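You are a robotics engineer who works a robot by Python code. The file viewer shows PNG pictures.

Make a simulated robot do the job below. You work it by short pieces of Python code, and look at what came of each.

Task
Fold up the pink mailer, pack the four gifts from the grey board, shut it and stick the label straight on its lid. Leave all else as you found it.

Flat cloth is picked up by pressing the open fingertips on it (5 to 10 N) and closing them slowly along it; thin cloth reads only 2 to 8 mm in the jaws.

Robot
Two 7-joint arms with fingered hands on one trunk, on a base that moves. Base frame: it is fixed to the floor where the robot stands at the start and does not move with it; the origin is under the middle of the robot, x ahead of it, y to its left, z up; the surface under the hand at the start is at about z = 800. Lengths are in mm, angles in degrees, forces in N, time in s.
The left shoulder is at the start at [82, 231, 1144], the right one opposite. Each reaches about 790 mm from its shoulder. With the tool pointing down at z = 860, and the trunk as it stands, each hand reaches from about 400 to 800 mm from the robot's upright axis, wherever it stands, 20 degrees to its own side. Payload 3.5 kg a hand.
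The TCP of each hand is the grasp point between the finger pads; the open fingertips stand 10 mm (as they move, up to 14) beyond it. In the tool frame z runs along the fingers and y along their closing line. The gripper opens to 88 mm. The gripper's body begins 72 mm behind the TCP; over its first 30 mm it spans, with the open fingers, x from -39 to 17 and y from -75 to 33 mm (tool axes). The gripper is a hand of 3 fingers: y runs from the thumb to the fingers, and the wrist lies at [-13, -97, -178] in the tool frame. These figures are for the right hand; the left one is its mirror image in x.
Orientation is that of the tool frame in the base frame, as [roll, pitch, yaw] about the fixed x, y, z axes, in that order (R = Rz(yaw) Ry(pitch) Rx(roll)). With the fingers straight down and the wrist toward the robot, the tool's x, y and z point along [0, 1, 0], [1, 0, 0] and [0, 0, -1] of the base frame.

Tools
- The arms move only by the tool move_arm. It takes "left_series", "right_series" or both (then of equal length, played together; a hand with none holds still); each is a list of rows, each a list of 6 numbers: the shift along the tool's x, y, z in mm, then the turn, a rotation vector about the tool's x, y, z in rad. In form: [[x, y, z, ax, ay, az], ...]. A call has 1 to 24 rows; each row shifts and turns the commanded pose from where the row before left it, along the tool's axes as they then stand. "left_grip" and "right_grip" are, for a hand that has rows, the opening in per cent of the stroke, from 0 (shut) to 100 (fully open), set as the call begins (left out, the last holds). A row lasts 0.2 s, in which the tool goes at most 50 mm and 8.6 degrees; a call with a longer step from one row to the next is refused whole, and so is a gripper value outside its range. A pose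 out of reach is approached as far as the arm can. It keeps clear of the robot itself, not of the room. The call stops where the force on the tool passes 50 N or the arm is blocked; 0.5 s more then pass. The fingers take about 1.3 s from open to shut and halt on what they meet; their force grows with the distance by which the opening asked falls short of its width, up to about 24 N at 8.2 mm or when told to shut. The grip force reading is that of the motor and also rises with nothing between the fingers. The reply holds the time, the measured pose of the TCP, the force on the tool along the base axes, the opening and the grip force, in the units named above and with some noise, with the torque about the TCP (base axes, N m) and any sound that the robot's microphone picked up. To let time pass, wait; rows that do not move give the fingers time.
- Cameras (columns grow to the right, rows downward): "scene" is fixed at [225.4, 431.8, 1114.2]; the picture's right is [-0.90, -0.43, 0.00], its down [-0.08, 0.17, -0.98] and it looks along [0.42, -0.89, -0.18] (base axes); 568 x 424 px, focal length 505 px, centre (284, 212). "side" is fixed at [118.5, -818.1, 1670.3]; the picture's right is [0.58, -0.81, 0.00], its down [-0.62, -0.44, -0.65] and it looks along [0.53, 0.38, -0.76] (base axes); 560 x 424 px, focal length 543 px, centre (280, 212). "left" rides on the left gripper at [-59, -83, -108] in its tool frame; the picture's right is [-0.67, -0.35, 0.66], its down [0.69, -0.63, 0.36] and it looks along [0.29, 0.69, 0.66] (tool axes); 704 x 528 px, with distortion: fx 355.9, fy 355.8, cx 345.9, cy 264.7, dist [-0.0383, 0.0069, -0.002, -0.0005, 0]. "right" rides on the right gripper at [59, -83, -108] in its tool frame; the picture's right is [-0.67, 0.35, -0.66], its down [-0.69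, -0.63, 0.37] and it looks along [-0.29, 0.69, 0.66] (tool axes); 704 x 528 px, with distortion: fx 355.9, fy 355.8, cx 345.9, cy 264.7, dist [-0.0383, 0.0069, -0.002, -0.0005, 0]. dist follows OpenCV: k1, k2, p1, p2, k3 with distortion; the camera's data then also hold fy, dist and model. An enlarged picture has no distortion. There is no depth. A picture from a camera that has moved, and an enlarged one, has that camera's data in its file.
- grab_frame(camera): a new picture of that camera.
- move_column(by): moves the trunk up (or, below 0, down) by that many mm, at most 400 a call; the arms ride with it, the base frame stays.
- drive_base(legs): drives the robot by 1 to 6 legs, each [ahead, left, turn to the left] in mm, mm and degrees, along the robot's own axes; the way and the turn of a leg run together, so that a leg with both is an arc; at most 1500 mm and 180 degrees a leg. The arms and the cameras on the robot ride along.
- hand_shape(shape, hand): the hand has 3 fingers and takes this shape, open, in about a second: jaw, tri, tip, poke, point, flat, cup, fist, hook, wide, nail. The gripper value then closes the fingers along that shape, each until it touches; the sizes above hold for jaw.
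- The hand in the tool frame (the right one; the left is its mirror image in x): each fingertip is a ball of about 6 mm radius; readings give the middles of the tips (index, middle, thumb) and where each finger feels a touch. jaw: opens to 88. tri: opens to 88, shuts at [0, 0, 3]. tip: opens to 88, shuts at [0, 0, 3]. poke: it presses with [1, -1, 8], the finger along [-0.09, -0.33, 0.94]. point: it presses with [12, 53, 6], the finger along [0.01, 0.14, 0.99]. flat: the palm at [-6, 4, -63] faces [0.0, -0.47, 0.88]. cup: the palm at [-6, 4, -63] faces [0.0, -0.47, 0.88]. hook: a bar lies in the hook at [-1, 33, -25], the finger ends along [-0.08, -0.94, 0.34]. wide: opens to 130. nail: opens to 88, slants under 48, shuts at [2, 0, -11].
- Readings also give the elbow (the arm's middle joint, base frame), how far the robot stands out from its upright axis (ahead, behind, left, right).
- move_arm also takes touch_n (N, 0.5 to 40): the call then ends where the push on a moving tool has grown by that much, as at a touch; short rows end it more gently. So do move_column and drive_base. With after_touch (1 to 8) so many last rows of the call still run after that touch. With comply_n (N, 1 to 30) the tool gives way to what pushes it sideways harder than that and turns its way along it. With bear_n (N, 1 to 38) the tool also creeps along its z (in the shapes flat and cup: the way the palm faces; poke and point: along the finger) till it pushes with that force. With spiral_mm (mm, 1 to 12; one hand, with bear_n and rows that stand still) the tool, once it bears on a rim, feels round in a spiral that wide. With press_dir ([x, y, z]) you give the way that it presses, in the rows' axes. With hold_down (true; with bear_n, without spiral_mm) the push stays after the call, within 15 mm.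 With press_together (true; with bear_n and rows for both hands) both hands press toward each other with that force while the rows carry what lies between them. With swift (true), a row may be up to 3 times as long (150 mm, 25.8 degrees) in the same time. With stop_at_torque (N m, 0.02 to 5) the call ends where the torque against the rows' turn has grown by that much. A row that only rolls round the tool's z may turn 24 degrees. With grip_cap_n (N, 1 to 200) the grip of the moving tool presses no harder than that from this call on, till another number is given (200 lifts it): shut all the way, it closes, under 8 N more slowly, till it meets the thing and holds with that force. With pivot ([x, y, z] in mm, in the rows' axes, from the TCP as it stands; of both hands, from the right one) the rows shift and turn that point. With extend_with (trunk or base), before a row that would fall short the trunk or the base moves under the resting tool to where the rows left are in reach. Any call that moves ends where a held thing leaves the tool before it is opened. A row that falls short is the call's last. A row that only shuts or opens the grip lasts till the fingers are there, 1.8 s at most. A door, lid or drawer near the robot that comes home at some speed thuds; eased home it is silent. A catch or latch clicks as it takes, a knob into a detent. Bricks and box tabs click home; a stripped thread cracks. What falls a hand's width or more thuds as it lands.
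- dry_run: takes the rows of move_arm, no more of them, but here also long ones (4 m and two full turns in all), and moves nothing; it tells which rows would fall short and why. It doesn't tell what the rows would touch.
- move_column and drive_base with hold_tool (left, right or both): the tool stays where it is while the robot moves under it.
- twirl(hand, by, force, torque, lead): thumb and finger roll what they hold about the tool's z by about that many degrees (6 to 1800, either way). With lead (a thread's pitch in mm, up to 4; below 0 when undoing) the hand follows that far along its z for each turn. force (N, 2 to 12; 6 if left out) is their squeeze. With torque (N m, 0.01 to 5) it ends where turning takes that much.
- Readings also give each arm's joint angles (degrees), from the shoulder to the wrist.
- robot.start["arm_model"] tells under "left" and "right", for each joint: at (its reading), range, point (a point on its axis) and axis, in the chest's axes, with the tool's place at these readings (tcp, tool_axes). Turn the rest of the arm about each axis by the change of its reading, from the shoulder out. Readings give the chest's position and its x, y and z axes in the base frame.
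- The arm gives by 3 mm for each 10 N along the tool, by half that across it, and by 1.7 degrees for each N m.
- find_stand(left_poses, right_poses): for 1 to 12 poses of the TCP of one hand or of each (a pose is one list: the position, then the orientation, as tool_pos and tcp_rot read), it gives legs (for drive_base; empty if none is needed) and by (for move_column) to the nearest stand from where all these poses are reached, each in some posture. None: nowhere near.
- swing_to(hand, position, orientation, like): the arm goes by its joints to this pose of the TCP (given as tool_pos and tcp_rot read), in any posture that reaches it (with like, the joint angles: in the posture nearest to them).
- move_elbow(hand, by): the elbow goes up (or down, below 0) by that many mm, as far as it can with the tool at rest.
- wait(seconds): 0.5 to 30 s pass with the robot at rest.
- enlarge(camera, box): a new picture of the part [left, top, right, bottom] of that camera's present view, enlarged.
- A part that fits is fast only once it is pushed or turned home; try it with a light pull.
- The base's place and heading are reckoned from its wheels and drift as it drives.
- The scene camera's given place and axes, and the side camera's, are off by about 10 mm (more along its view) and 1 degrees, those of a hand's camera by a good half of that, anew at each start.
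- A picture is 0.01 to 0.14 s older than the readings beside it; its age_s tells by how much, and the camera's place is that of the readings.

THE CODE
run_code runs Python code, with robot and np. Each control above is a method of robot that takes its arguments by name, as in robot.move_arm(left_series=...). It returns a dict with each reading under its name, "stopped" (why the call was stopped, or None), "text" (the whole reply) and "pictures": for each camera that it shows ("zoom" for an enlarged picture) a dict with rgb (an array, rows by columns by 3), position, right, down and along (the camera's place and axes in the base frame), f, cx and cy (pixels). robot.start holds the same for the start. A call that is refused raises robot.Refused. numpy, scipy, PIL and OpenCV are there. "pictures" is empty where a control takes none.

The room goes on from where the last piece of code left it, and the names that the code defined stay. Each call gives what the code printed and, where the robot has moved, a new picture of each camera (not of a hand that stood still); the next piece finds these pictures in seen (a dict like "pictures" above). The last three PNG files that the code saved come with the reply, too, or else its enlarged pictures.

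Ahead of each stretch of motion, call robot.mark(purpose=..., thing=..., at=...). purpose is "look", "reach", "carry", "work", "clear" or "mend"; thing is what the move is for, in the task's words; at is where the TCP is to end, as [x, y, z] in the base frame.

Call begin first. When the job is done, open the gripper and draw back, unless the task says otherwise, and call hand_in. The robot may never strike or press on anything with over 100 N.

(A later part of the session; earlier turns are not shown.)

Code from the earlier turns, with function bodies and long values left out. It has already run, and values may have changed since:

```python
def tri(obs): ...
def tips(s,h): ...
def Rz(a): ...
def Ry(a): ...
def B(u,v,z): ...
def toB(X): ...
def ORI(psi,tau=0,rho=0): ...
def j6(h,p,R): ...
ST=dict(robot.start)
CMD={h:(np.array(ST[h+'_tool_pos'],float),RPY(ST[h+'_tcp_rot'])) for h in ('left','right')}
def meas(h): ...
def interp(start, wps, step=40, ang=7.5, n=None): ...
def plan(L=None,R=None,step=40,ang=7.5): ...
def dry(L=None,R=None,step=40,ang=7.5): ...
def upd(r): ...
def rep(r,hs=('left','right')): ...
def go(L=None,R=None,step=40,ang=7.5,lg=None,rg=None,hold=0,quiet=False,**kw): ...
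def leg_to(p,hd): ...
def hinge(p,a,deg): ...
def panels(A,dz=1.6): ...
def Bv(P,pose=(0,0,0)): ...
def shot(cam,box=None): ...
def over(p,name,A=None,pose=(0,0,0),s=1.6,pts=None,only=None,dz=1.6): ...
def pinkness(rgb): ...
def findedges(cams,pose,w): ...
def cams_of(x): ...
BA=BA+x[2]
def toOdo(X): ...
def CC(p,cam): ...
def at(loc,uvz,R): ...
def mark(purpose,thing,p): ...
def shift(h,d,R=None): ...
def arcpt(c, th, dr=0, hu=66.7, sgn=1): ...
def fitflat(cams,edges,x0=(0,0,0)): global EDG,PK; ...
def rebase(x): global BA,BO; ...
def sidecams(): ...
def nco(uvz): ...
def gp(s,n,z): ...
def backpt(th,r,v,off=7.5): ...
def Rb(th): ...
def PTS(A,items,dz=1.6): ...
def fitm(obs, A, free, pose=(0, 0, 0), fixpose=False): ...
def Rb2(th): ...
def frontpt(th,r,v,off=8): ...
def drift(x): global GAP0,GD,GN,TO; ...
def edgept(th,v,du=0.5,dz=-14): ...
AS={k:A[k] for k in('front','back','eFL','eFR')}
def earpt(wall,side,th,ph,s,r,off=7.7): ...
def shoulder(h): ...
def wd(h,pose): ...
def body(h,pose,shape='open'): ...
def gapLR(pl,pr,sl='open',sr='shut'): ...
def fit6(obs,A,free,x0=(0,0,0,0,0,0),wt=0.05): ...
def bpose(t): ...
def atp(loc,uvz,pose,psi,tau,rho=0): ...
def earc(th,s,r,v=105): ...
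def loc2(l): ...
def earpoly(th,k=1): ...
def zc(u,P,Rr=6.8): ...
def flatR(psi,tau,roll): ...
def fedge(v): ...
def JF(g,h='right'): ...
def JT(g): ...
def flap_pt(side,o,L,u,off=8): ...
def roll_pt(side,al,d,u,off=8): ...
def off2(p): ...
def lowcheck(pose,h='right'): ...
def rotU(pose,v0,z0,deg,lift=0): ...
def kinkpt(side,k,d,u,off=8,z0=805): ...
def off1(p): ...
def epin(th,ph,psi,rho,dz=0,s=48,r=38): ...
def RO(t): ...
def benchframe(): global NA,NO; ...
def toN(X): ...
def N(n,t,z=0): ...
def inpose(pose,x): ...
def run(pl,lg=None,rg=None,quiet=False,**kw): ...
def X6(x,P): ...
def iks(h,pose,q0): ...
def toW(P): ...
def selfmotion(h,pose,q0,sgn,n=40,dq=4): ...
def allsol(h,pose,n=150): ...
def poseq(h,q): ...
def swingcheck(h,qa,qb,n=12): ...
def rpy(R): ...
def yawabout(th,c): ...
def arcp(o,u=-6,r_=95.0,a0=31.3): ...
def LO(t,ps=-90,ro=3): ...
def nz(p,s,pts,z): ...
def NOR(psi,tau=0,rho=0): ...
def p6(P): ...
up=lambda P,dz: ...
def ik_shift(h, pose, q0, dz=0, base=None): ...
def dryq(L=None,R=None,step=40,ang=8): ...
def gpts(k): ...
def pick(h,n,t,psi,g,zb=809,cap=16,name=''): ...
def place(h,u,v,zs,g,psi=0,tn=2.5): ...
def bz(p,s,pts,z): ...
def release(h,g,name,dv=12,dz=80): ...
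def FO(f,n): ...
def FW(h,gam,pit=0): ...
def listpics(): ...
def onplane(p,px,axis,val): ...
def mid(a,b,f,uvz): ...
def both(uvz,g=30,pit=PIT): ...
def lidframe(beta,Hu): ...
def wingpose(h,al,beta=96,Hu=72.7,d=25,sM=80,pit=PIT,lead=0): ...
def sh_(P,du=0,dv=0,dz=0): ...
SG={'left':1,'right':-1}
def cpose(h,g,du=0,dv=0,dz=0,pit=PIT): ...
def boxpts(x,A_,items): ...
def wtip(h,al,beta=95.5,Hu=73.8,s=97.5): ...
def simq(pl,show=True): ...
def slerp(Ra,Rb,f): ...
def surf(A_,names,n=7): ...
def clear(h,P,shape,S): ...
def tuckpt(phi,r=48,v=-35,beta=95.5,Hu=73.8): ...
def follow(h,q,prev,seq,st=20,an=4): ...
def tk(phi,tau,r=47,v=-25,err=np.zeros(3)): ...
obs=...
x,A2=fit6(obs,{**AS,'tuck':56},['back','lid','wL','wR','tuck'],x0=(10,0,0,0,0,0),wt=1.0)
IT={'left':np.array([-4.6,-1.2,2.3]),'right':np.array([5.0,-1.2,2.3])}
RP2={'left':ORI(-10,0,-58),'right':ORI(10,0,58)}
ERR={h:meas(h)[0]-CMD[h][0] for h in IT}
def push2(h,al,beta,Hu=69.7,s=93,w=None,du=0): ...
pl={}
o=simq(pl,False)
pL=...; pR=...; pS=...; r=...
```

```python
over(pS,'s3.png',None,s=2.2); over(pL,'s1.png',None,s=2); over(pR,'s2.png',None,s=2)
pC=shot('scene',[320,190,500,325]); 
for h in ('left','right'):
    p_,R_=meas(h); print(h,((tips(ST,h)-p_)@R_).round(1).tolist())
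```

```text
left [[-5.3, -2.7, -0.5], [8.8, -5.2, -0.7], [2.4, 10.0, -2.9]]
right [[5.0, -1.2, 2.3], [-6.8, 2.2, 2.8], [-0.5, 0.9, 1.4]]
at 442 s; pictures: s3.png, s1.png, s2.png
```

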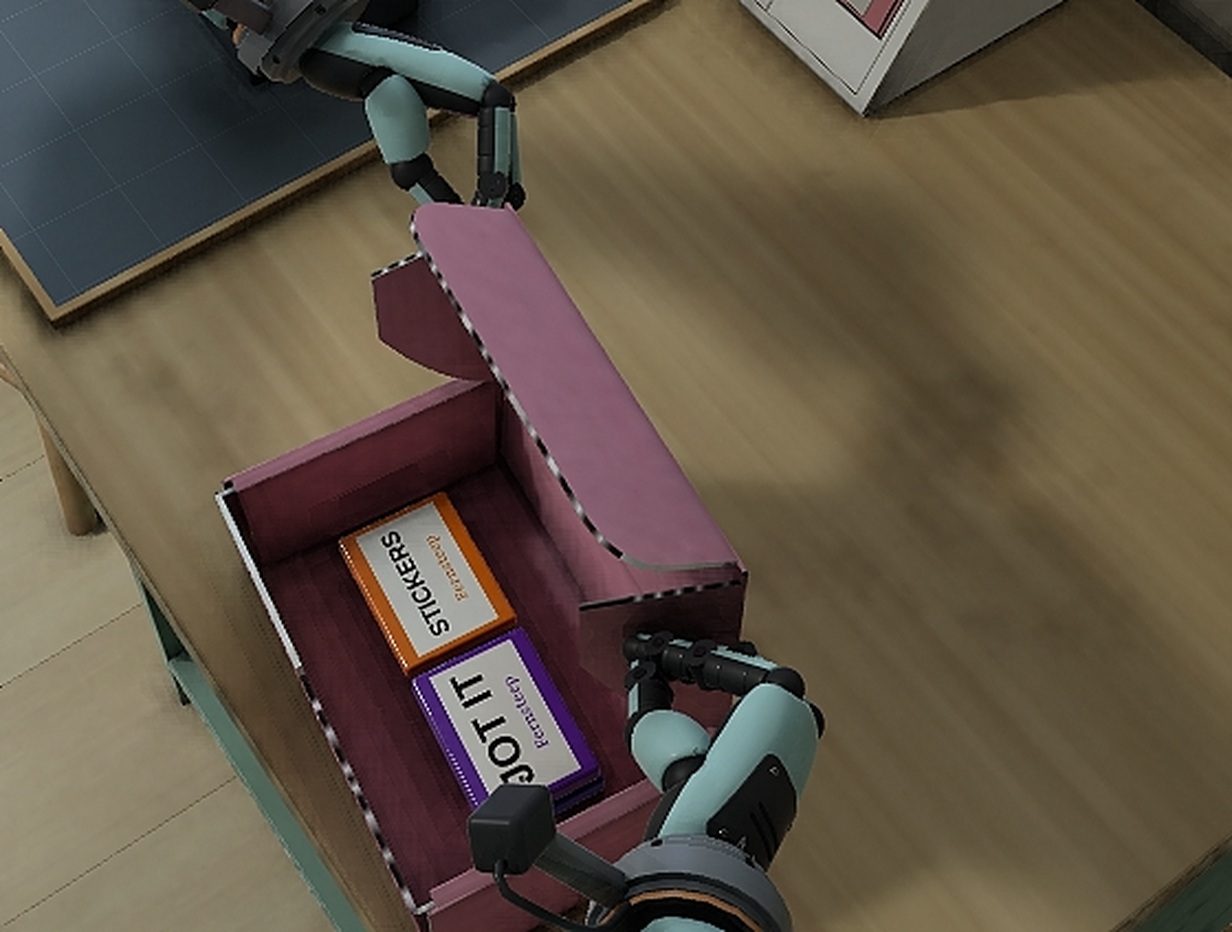

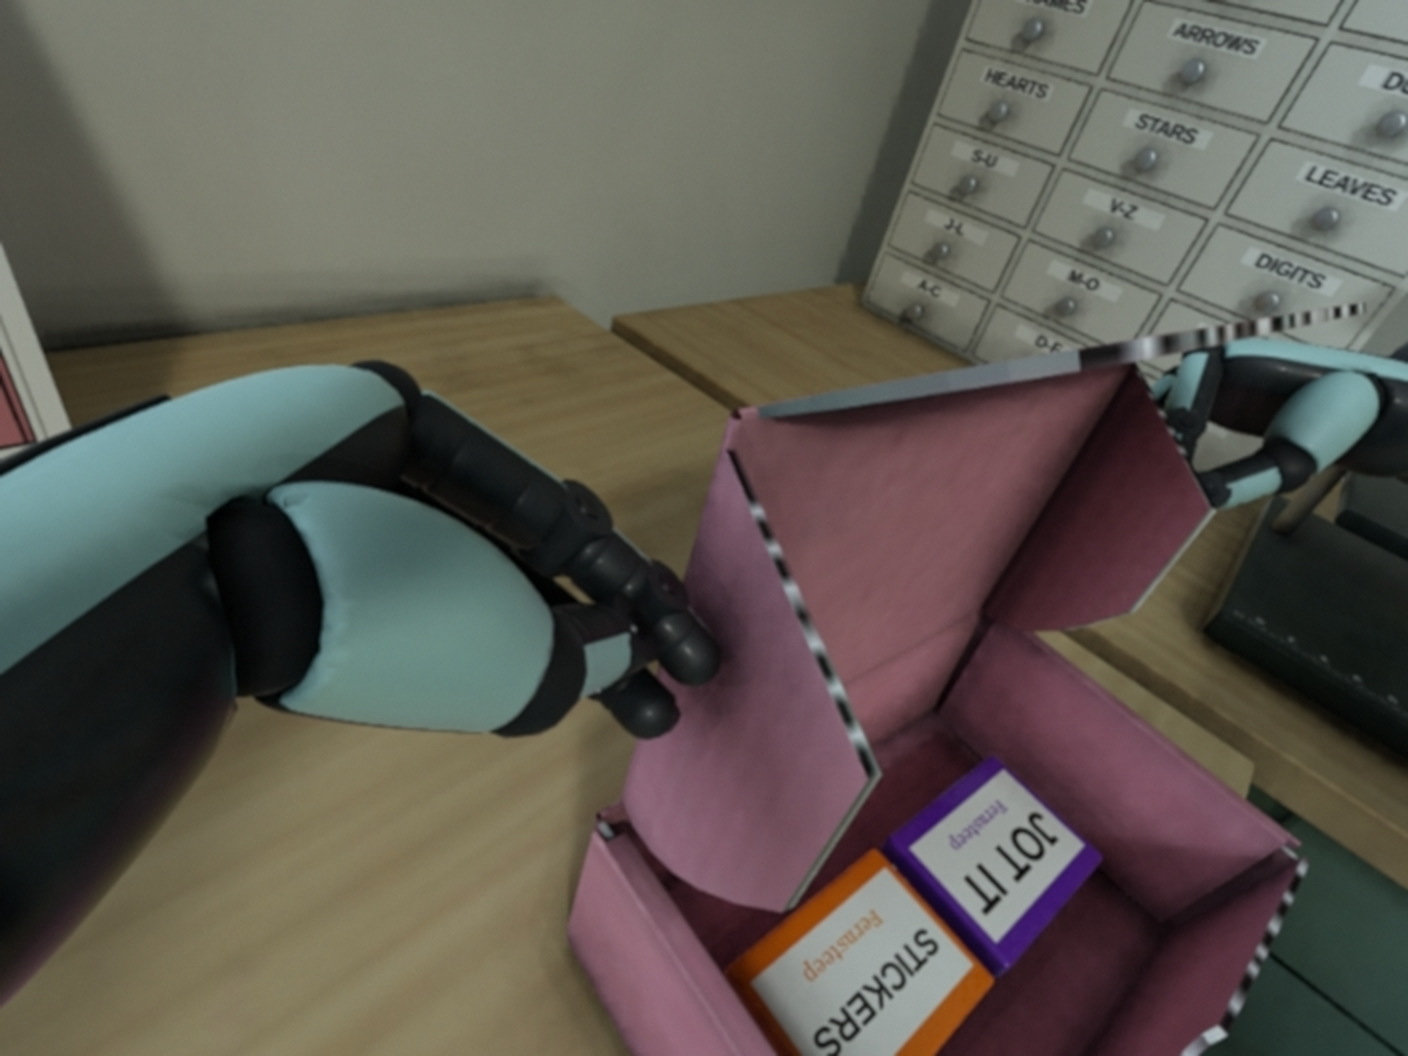

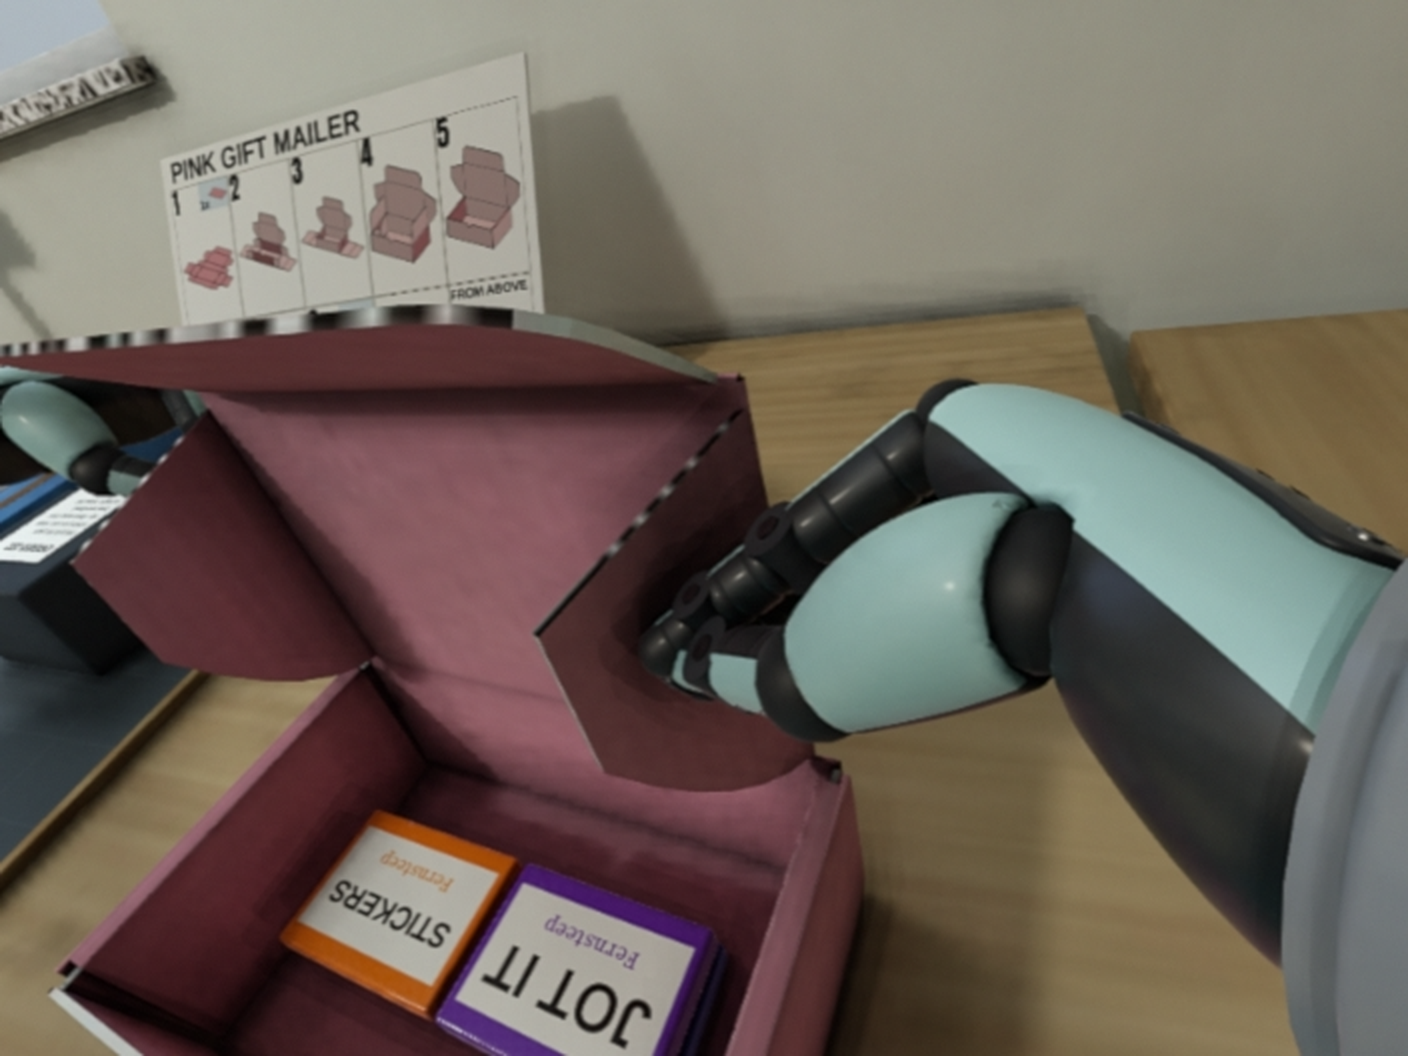

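```python
obs=[(pL,2,[(('lid',265,98,0),(738,413)),(('wL',236.7,157,0),(874,774)),(('wL',192.6,157,0),(792,908)),(('wR',236.7,-157),(1209,513)),(('wR',192.6,-157),(1131,611)),(('lid',137,-98),(984,614)),(('oL',68,177.3,-1),(594,826)),(('oL',68,108,-1),(570,932))]),
     (pR,2,[(('lid',265,-98,0),(739,377)),(('wR',236.7,-157,0),(538,635)),(('wR',192.6,-157,0),(604,770)),(('wL',236.7,157),(76,563)),(('wL',192.6,157),(160,662)),(('lid',137,98),(372,657)),(('oR',68,-177.3,-1),(850,778)),(('oR',68,-108,-1),(864,892)),(('oL',-68,177.3,-1),(58,968))]),
     (pS,2.2,[(('oL',-68,177.3,-1),(223,482)),(('oR',-68,-177.3,-1),(430,910)),(('wL',236.7,157,0),(373,276)),(('wL',192.6,157),(379,338)),(('wR',236.7,-157,0),(581,607)),(('lid',265,-98,0),(745,572)),(('lid',265,98,0),(509,205))])]
x,A2=fit6(obs,{**AS,'wL':90,'wR':110},['back','lid','wL','wR'],x0=(-15,-10,8,0,0,0),wt=0.3)
print('corners',[toN(Bv([a,b,800],x[:3])).round(0).tolist() for a,b in ((-68,110),(-68,-110),(68,-110),(68,110))])
def wingcoords(h,X,x,A_):
    k='wL' if h=='left' else 'wR'; s_=SG[h]
    O,Es,Ew,En=boxpts(x,A_,[(k,135.5,s_*98,0),(k,136.5,s_*98,0),(k,135.5,s_*99,0),(k,135.5,s_*98,-1/1.6)])
    return np.array([[(p-O)@(Es-O),(p-O)@(Ew-O),(p-O)@(En-O)] for p in np.atleast_2d(X)])
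for h in IT: print(h,wingcoords(h,toB(tips(ST,h)),x,A2).round(1).tolist())
```

```text
pose [-18.83, -16.15, 6.26, 0.13, -0.2, 0.14] {'back': 86.6, 'lid': 2.6, 'wL': 79.3, 'wR': 120.4} res [0.4, 0.8, 0.6, 1.7, 0.2, 2.6, 1.8, 1.9, 2.1, 0.7, 0.8, 0.4, 2.2, 1.0, 0.8, 1.7, 0.2, 1.9, 1.9, 0.9, 1.9, 1.3, 0.9, 1.9]
corners [[524.0, -245.0, 800.0], [494.0, -463.0, 800.0], [628.0, -482.0, 800.0], [659.0, -264.0, 800.0]]
left [[89.5, 20.7, 8.6], [77.6, 22.4, 16.4], [84.3, 7.4, 13.5]]
right [[87.1, 39.8, 7.3], [76.8, 33.6, 10.1], [82.9, 36.0, 9.1]]
at 442 s; pictures: none, as the robot has not moved
```

```python
XB=x.copy(); AS.update({k:A2[k] for k in('back','lid','wL','wR')})
c=CMD['left']; W=[sh_(c,0,-d,0) for d in (2,4,6,8)]
mark('mend','left wing of the pink mailer',W[-1][0])
r=run({'left':W+[W[-1]]*2,'right':[CMD['right']]})
pS=shot('side',[170,180,400,424]); over(pS,'s3.png',AS,pose=XB[:3],s=2.2,only=['lid','w','o'])
pL=shot('left'); over(pL,'s1.png',AS,pose=XB[:3],s=2,only=['lid','w','o']); pR=shot('right'); over(pR,'s2.png',AS,pose=XB[:3],s=2,only=['lid','w','o'])
```

```text
t 443.7 stopped: None
left B [ 25.   94.2 952.7] cmdErr [-1.2 -0.7 -2.3] 0.3 F [0.4 2.3 1. ] w 0.1 ff 24.3 q [51, 60, -38, 96, 111, -40, 48]
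   tips [[22.6, 92.5, 956.0], [20.8, 100.3, 945.6], [35.5, 96.1, 952.2]] elbow [-281.  432. 1023.]
right B [  25.6 -100.7  954.9] cmdErr [0.7 1.5 2.1] 0.1 F [-1.  -2.3  1.1] w 0.0 ff 24.5 q [76, 60, -72, 92, 126, -21, 34]
   tips [[23.6, -96.4, 957.9], [27.9, -101.5, 947.6], [26.3, -99.6, 953.7]] elbow [-258. -455. 1094.]
  >> left joints allow a turn about the tool's z of: [100.0, -120.0]
  >> right joints allow a turn about the tool's z of: [120.0, -90.0]
  >> stops so far: 1, the hardest at 56 N
at 444 s; pictures: scene, left, side, s3.png, s1.png, s2.png
```

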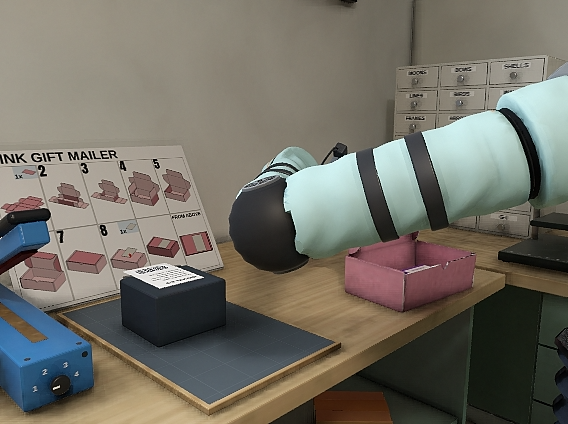

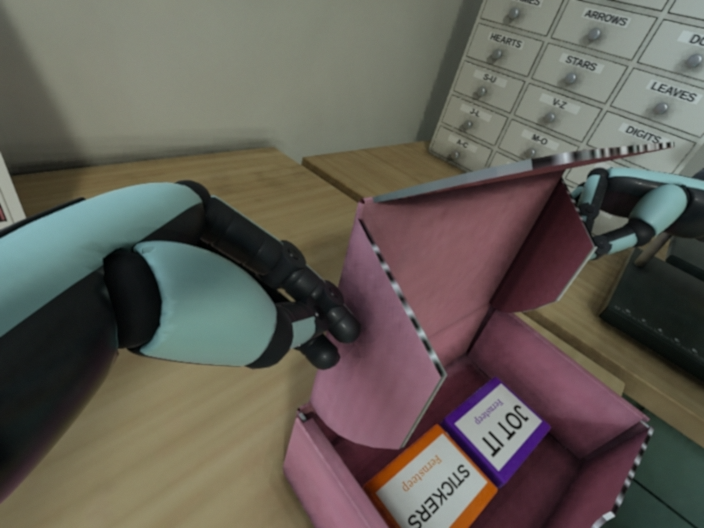

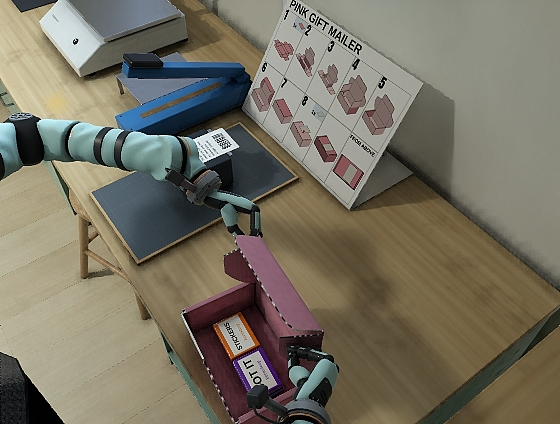

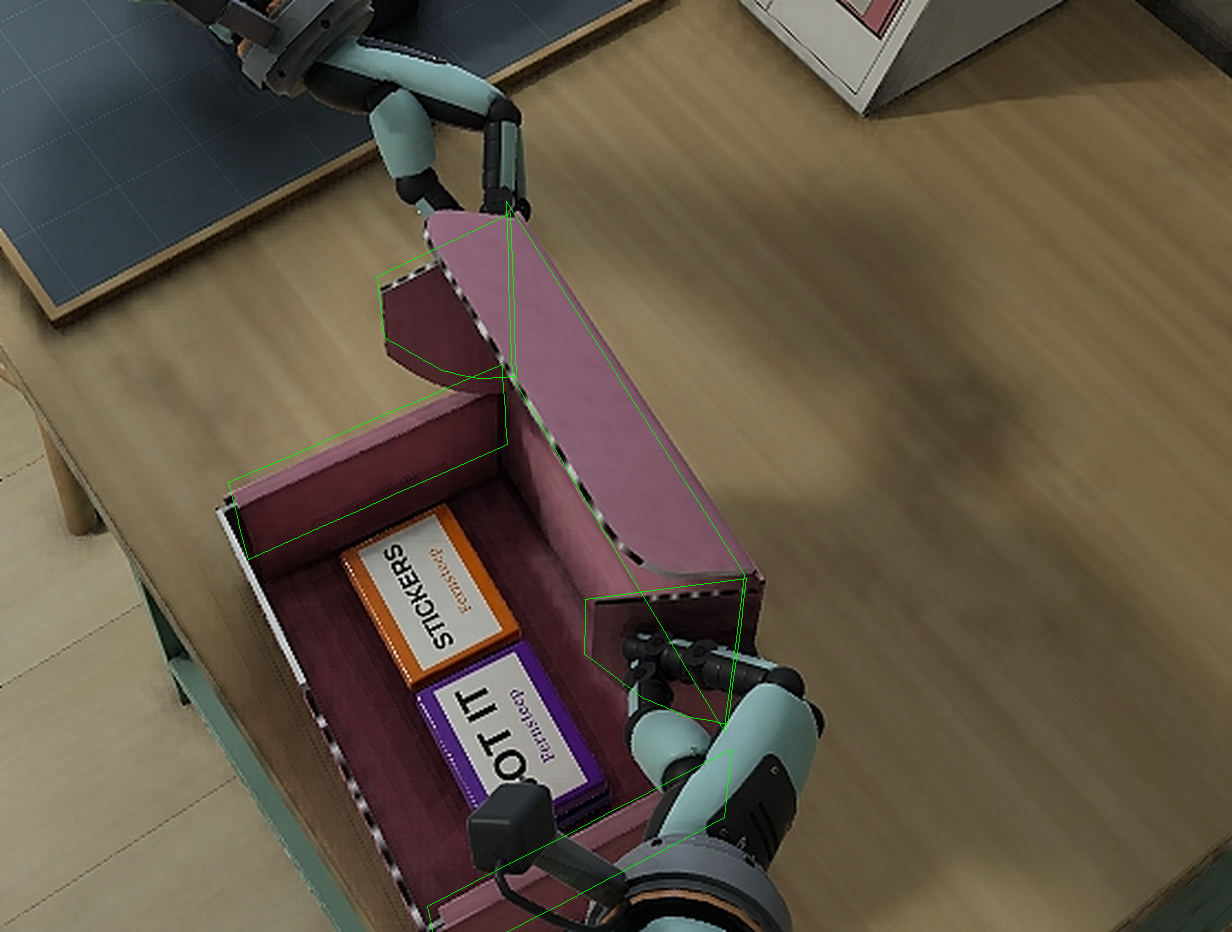

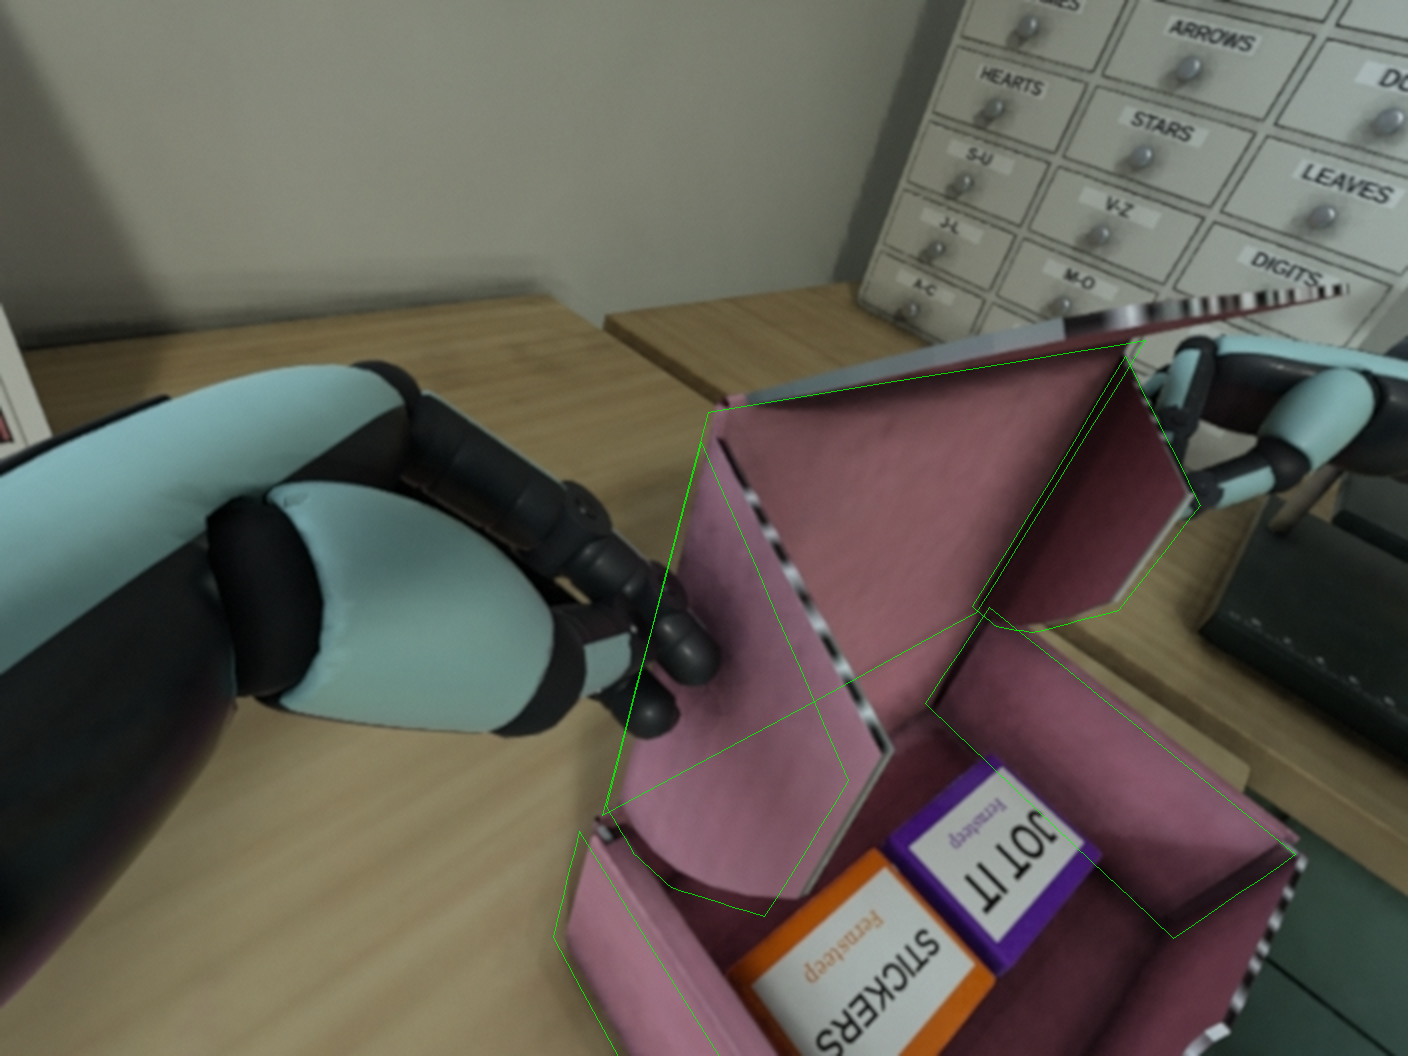

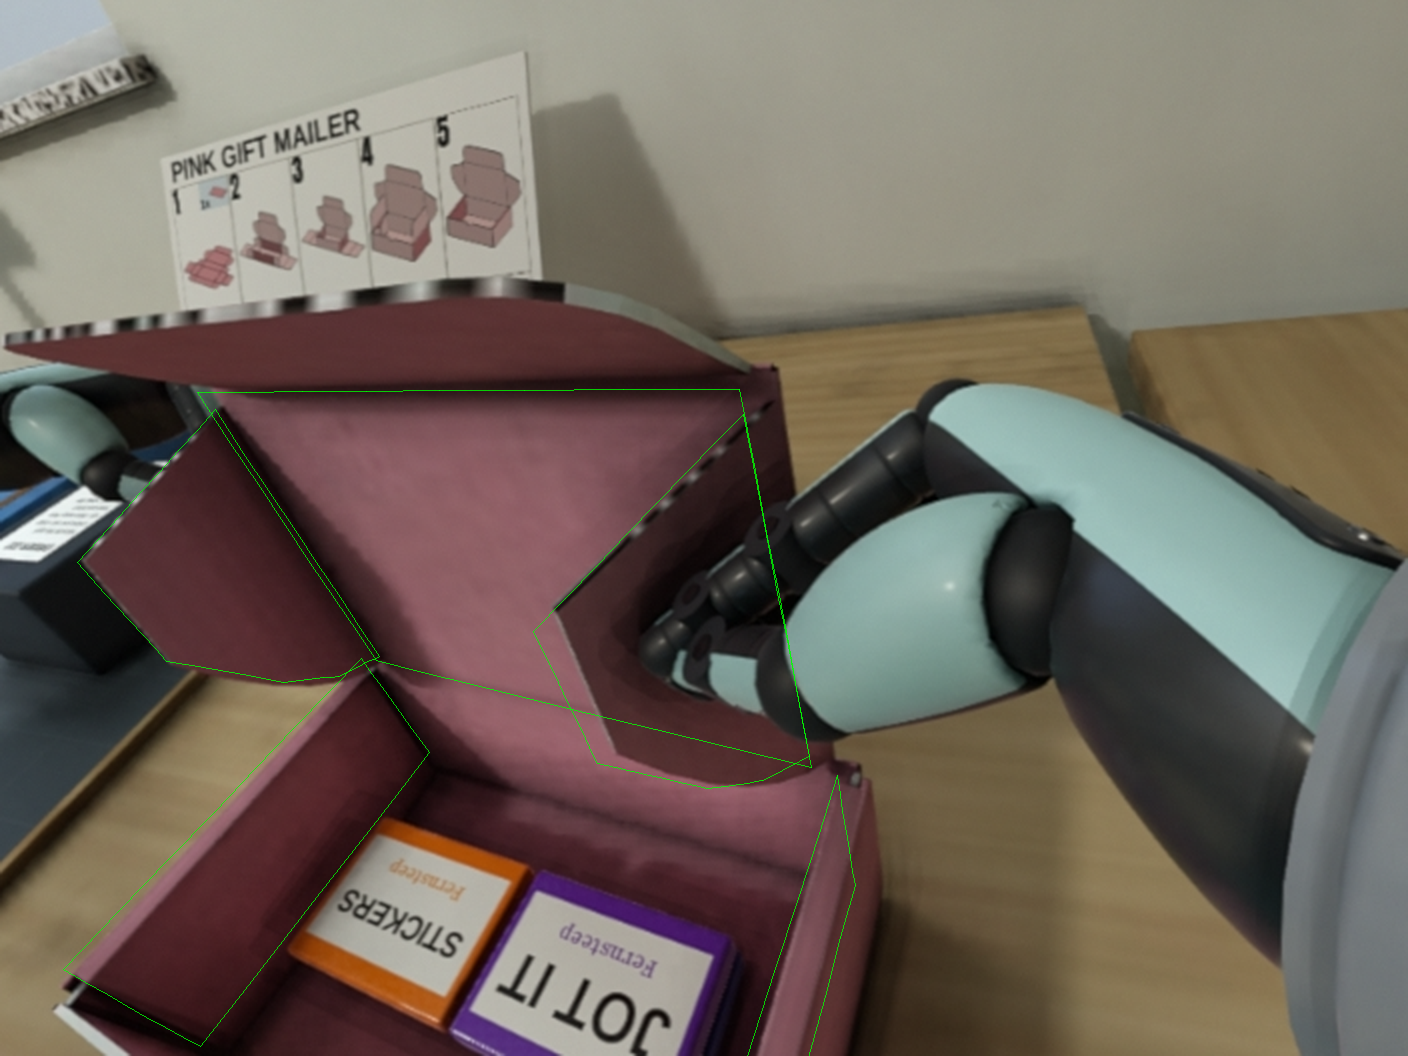

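```python
rebase([-17.3,-22.5,7.3]); AS.update({'wL':44.5,'wR':61,'lid':0,'back':86.6})
print({h:toB(tips(ST,h)).round(1).tolist() for h in IT},'shoulders',toB(shoulder('left')).round(0),toB(shoulder('right')).round(0), 'box',toN(B(0,0,0)).round(0),BA-NA)
def RotV(deg): return Rz(BA)@Ry(-deg)@Rz(-BA)      # lid closing by deg
RC0={'left':ORI(-35,10,-55),'right':ORI(35,10,55)}
for h in IT: print(h,(Rz(-BA)@RC0[h]).T.round(2).tolist())
WW={'left':44,'right':34}
def jawtips(h,pct):
    hs=(12.2+0.905*pct)/2; m=1 if h=='right' else -1
    return np.array([[5*m,hs-0.5,3],[-9*m,hs+0.3,3.6],[0,-hs-0.6,2.6]])
def corner(h,al,beta,pct,Hu=70.8,s=93,dw=0,rot=1.0,T=None):
    H,es,en=lidframe(beta,Hu); a=np.radians(al); ev=np.array([0,SG[h],0.]); w=WW[h]+dw
    X=H+es*s+ev*98+w*(ev*np.cos(a)+en*np.sin(a))+7.6*(ev*np.sin(a)-en*np.cos(a))
    T=jawtips(h,pct) if T is None else T
    return at(T[2],X,RotV((93.4-beta)*rot)@RC0[h])
def lidco(h,P,T,beta,Hu=70.8):
    H,es,en=lidframe(beta,Hu); X=toB(P[0]+T@P[1].T)-H; return np.c_[X@es,X[:,1],X@en].round(1).tolist()
for h,al,pcts in (('left',103,(55,60,65)),('right',108,(42,47,52))):
    for pct in pcts: print(h,pct,lidco(h,corner(h,al,93.4,pct),jawtips(h,pct),93.4))
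```

```text
{'left': [[54.2, 109.0, 956.0], [53.4, 116.9, 945.6], [67.5, 110.9, 952.2]], 'right': [[31.2, -78.5, 957.9], [34.8, -84.1, 947.6], [33.4, -82.1, 953.7]]} shoulders [-414.  288. 1143.] [-508. -173. 1117.] box [ 576. -370.    0.] -6.854124595414426
left [[0.45, 0.39, -0.81], [0.81, -0.56, 0.17], [-0.39, -0.73, -0.56]]
right [[-0.45, 0.39, 0.81], [0.81, 0.56, 0.17], [-0.39, 0.73, -0.56]]
left 55 [[110.4, 58.2, -2.2], [99.3, 62.8, -9.5], [93.0, 95.5, 44.6]]
left 60 [[111.4, 55.7, -5.8], [100.3, 60.2, -13.1], [93.0, 95.5, 44.6]]
left 65 [[112.4, 53.1, -9.4], [101.3, 57.6, -16.7], [93.0, 95.5, 44.6]]
right 42 [[107.8, -64.1, -2.7], [96.7, -68.6, -10.0], [93.0, -94.7, 34.7]]
right 47 [[108.8, -61.5, -6.3], [97.7, -66.1, -13.6], [93.0, -94.7, 34.7]]
right 52 [[109.8, -59.0, -9.9], [98.7, -63.5, -17.2], [93.0, -94.7, 34.7]]
at 444 s; pictures: none, as the robot has not moved
```

```python
PCT={'left':62,'right':49}
def off_eo(h,al,beta,d):
    H,es,en=lidframe(beta,70.8); a=np.radians(al); return d*(np.array([0,SG[h],0.])*np.sin(a)-en*np.cos(a))
PRE={'left':sh_(corner('left',44,93.4,62,dw=5),*off_eo('left',44,93.4,17)),'right':sh_(corner('right',60,93.4,49,dw=5),*off_eo('right',60,93.4,17))}
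print({h:toB(PRE[h][0]).round(0) for h in PRE},{h:toB(CMD[h][0]).round(0) for h in PRE})
cL,cR=CMD['left'],CMD['right']
WL=[sh_(cL,0.5,2.5),sh_(cL,1,5),sh_(cL,2.5,8),sh_(cL,5,11),sh_(cL,9,14),sh_(cL,14,17,2)]
WR=[sh_(cR,-3,-9),sh_(cR,-4,-18),sh_(cR,-2,-28),sh_(cR,2,-38),sh_(cR,10,-47,1),sh_(cR,22,-52,3)]
W2={'left':interp(WL[-1],[PRE['left']],n=6),'right':interp(WR[-1],[PRE['right']],n=6)}
pl={'left':WL+W2['left'],'right':WR+W2['right']}
o=simq(pl,False); r=run({h:list(v) for h,v in pl.items()},dry=True)
for h in IT:
    al=103 if h=='left' else 108
    q,e,w_,ez,out=follow(h,o[h][-1][0].copy(),PRE[h],[corner(h,al,b,PCT[h]) for b in (93.4,75,55,35)]); print(h,o[h][-1][0].round(0),round(e,1),round(w_),out,wd(h,PRE[h]).round(0))
```

```text
{'left': array([ 89., 133., 972.]), 'right': array([  79., -124.,  971.])} {'left': array([ 58., 111., 955.]), 'right': array([ 32., -84., 953.])}
12 every row is in reach
left fingertips at the last pose, as now bent (base frame): [[551.0, -468.0, 973.0], [558.0, -463.0, 963.0], [562.0, -476.0, 972.0]]
right fingertips at the last pose, as now bent (base frame): [[429.0, -689.0, 976.0], [435.0, -694.0, 966.0], [433.0, -693.0, 972.0]]
left [ 56.  49. -28.  71. 137. -68.  15.] 0.2 29 [(array([ 56.,  48., -32.,  81., 128., -58.,  21.]), array([ 454.,   78., 1002.])), (array([ 46.,  50., -28.,  97., 114., -46.,  11.]), array([425., 107., 976.])), (array([ 35.,  47., -23., 107., 102., -37.,  -6.]), array([386., 121., 936.])), (array([ 24.,  38., -18., 111., 102., -34., -37.]), array([333., 112., 888.]))] 511.0
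right [  86.   25.  -42.   11.  162. -104.   -3.] 0.2 4 [(array([ 77.,  31., -44.,  39., 156., -87.,   2.]), array([ 320., -624., 1054.])), (array([ 64.,  40., -39.,  67., 146., -69., -12.]), array([ 267., -673., 1014.])), (array([ 51.,  41., -30.,  82., 139., -59., -31.]), array([ 220., -684.,  967.])), (array([ 39.,  35., -22.,  88., 136., -59., -54.]), array([ 180., -665.,  916.]))] 605.0
at 444 s; pictures: scene, side
```

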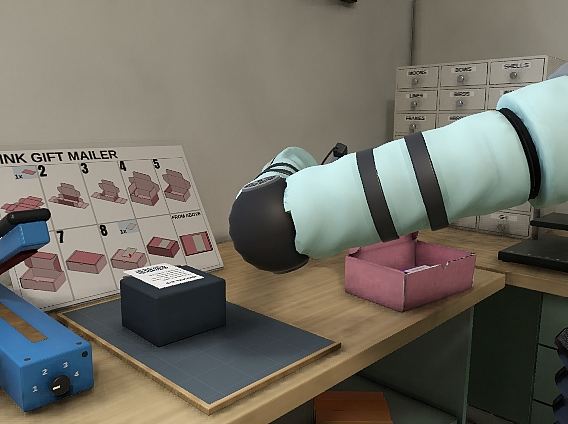

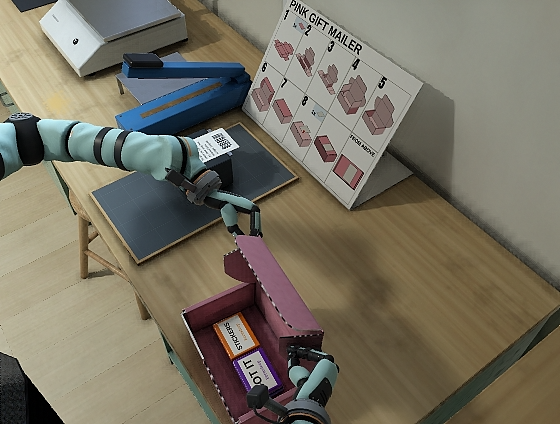

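```python
RC0['right']=ORI(21,10,55)
for pct in (36,40,44): print(pct,lidco('right',corner('right',108,93.4,pct),jawtips('right',pct),93.4))
PCT['right']=40
PRE['right']=sh_(corner('right',60,93.4,PCT['right'],dw=5),*off_eo('right',60,93.4,16))
W2['right']=interp(WR[-1],[PRE['right']],n=6); pl={'left':WL+W2['left'],'right':WR+W2['right']}
o=simq(pl,False); r=run({h:list(v) for h,v in pl.items()},dry=True)
h='right'; q,e,w_,ez,out=follow(h,o[h][-1][0].copy(),PRE[h],[corner(h,108,b,PCT[h]) for b in (93.4,75,55,35)]); print(toB(PRE[h][0]).round(0),o[h][-1][0].round(0),round(e,1),round(w_),out,wd(h,PRE[h]).round(0))
print(lidco(h,PRE[h],jawtips(h,40),93.4), lidco('left',PRE['left'],jawtips('left',62),93.4))
```

```text
36 [[106.9, -76.1, -4.0], [95.8, -82.2, -10.1], [93.0, -94.7, 34.7]]
40 [[107.7, -74.9, -7.3], [96.6, -80.9, -13.4], [93.0, -94.7, 34.7]]
44 [[108.6, -73.6, -10.6], [97.4, -79.6, -16.6], [93.0, -94.7, 34.7]]
12 every row is in reach
left fingertips at the last pose, as now bent (base frame): [[551.0, -468.0, 973.0], [558.0, -463.0, 963.0], [562.0, -476.0, 972.0]]
right fingertips at the last pose, as now bent (base frame): [[426.0, -694.0, 975.0], [430.0, -701.0, 966.0], [428.0, -699.0, 971.0]]
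[  78. -131.  970.] [ 72.  43. -49.  54. 154. -67.   2.] 0.1 12 [(array([ 71.,  44., -52.,  64., 148., -57.,   5.]), array([ 275., -681., 1049.])), (array([ 59.,  48., -43.,  81., 142., -44., -13.]), array([ 229., -704., 1009.])), (array([ 44.,  43., -30.,  89., 139., -41., -38.]), array([ 185., -693.,  948.])), (array([ 32.,  31., -18.,  89., 143., -51., -63.]), array([ 153., -648.,  888.]))] 560.0
[[107.7, -118.1, -20.0], [96.6, -124.1, -26.1], [93.0, -137.9, 22.0]] [[111.8, 109.5, -35.4], [100.7, 114.0, -42.8], [93.0, 150.3, 16.3]]
at 444 s; pictures: scene, side
```

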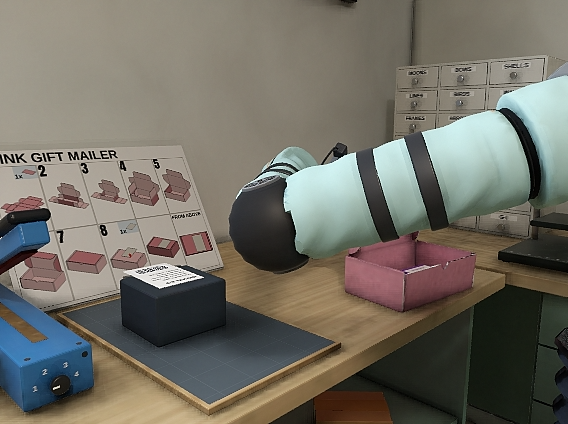

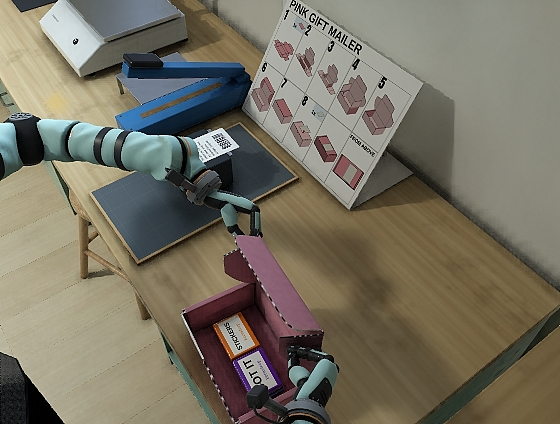

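```python
mark('mend','lid wings of the pink mailer',PRE['left'][0])
r=run({'left':WL,'right':WR},quiet=True); print(r['stopped'])
if not r['stopped']:
    r=run({h:W2[h]+[W2[h][-1]]*2 for h in IT},lg=PCT['left'],rg=PCT['right'])
    for h in ('left','right'):
        p_,R_=meas(h); print(h,((tips(ST,h)-p_)@R_).round(1).tolist())
    pS=shot('side',[170,180,400,424]); over(pS,'s3.png',AS,s=2.2,only=['lid','w','o'])
    pL=shot('left'); over(pL,'s1.png',AS,s=2,only=['lid','w','o']); pR=shot('right'); over(pR,'s2.png',AS,s=2,only=['lid','w','o'])
```

```text
None
t 447.1 stopped: None
left B [ 86.8 131.5 970.9] cmdErr [-2.3 -1.1 -0.7] 0.2 F [-0.2 -0.1  0. ] w 53.0 ff 0.0 q [55, 50, -28, 74, 137, -68, 16]
   tips [[109.8, 107.7, 978.2], [115.9, 113.8, 967.7], [59.2, 148.5, 964.2]] elbow [-180.  439. 1008.]
right B [  77.6 -131.5  973. ] cmdErr [-0.1 -0.3  2.8] 0.2 F [-0.1  0.2 -0.4] w 34.6 ff 0.0 q [70, 43, -43, 56, 147, -68, 6]
   tips [[97.8, -118.5, 979.2], [101.5, -125.0, 968.7], [54.8, -139.1, 967.6]] elbow [-263. -346. 1044.]
  >> left joints allow a turn about the tool's z of: [50.0, -130.0]
  >> right joints allow a turn about the tool's z of: [100.0, -30.0]
  >> stops so far: 1, the hardest at 56 N
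left [[-4.9, 33.2, 4.3], [8.6, 32.9, 3.4], [-0.2, -33.1, 2.1]]
right [[4.5, 24.2, 2.8], [-8.4, 23.5, 2.8], [-0.3, -24.6, 1.7]]
at 447 s; pictures: scene, right, left, side, s3.png, s1.png, s2.png
```

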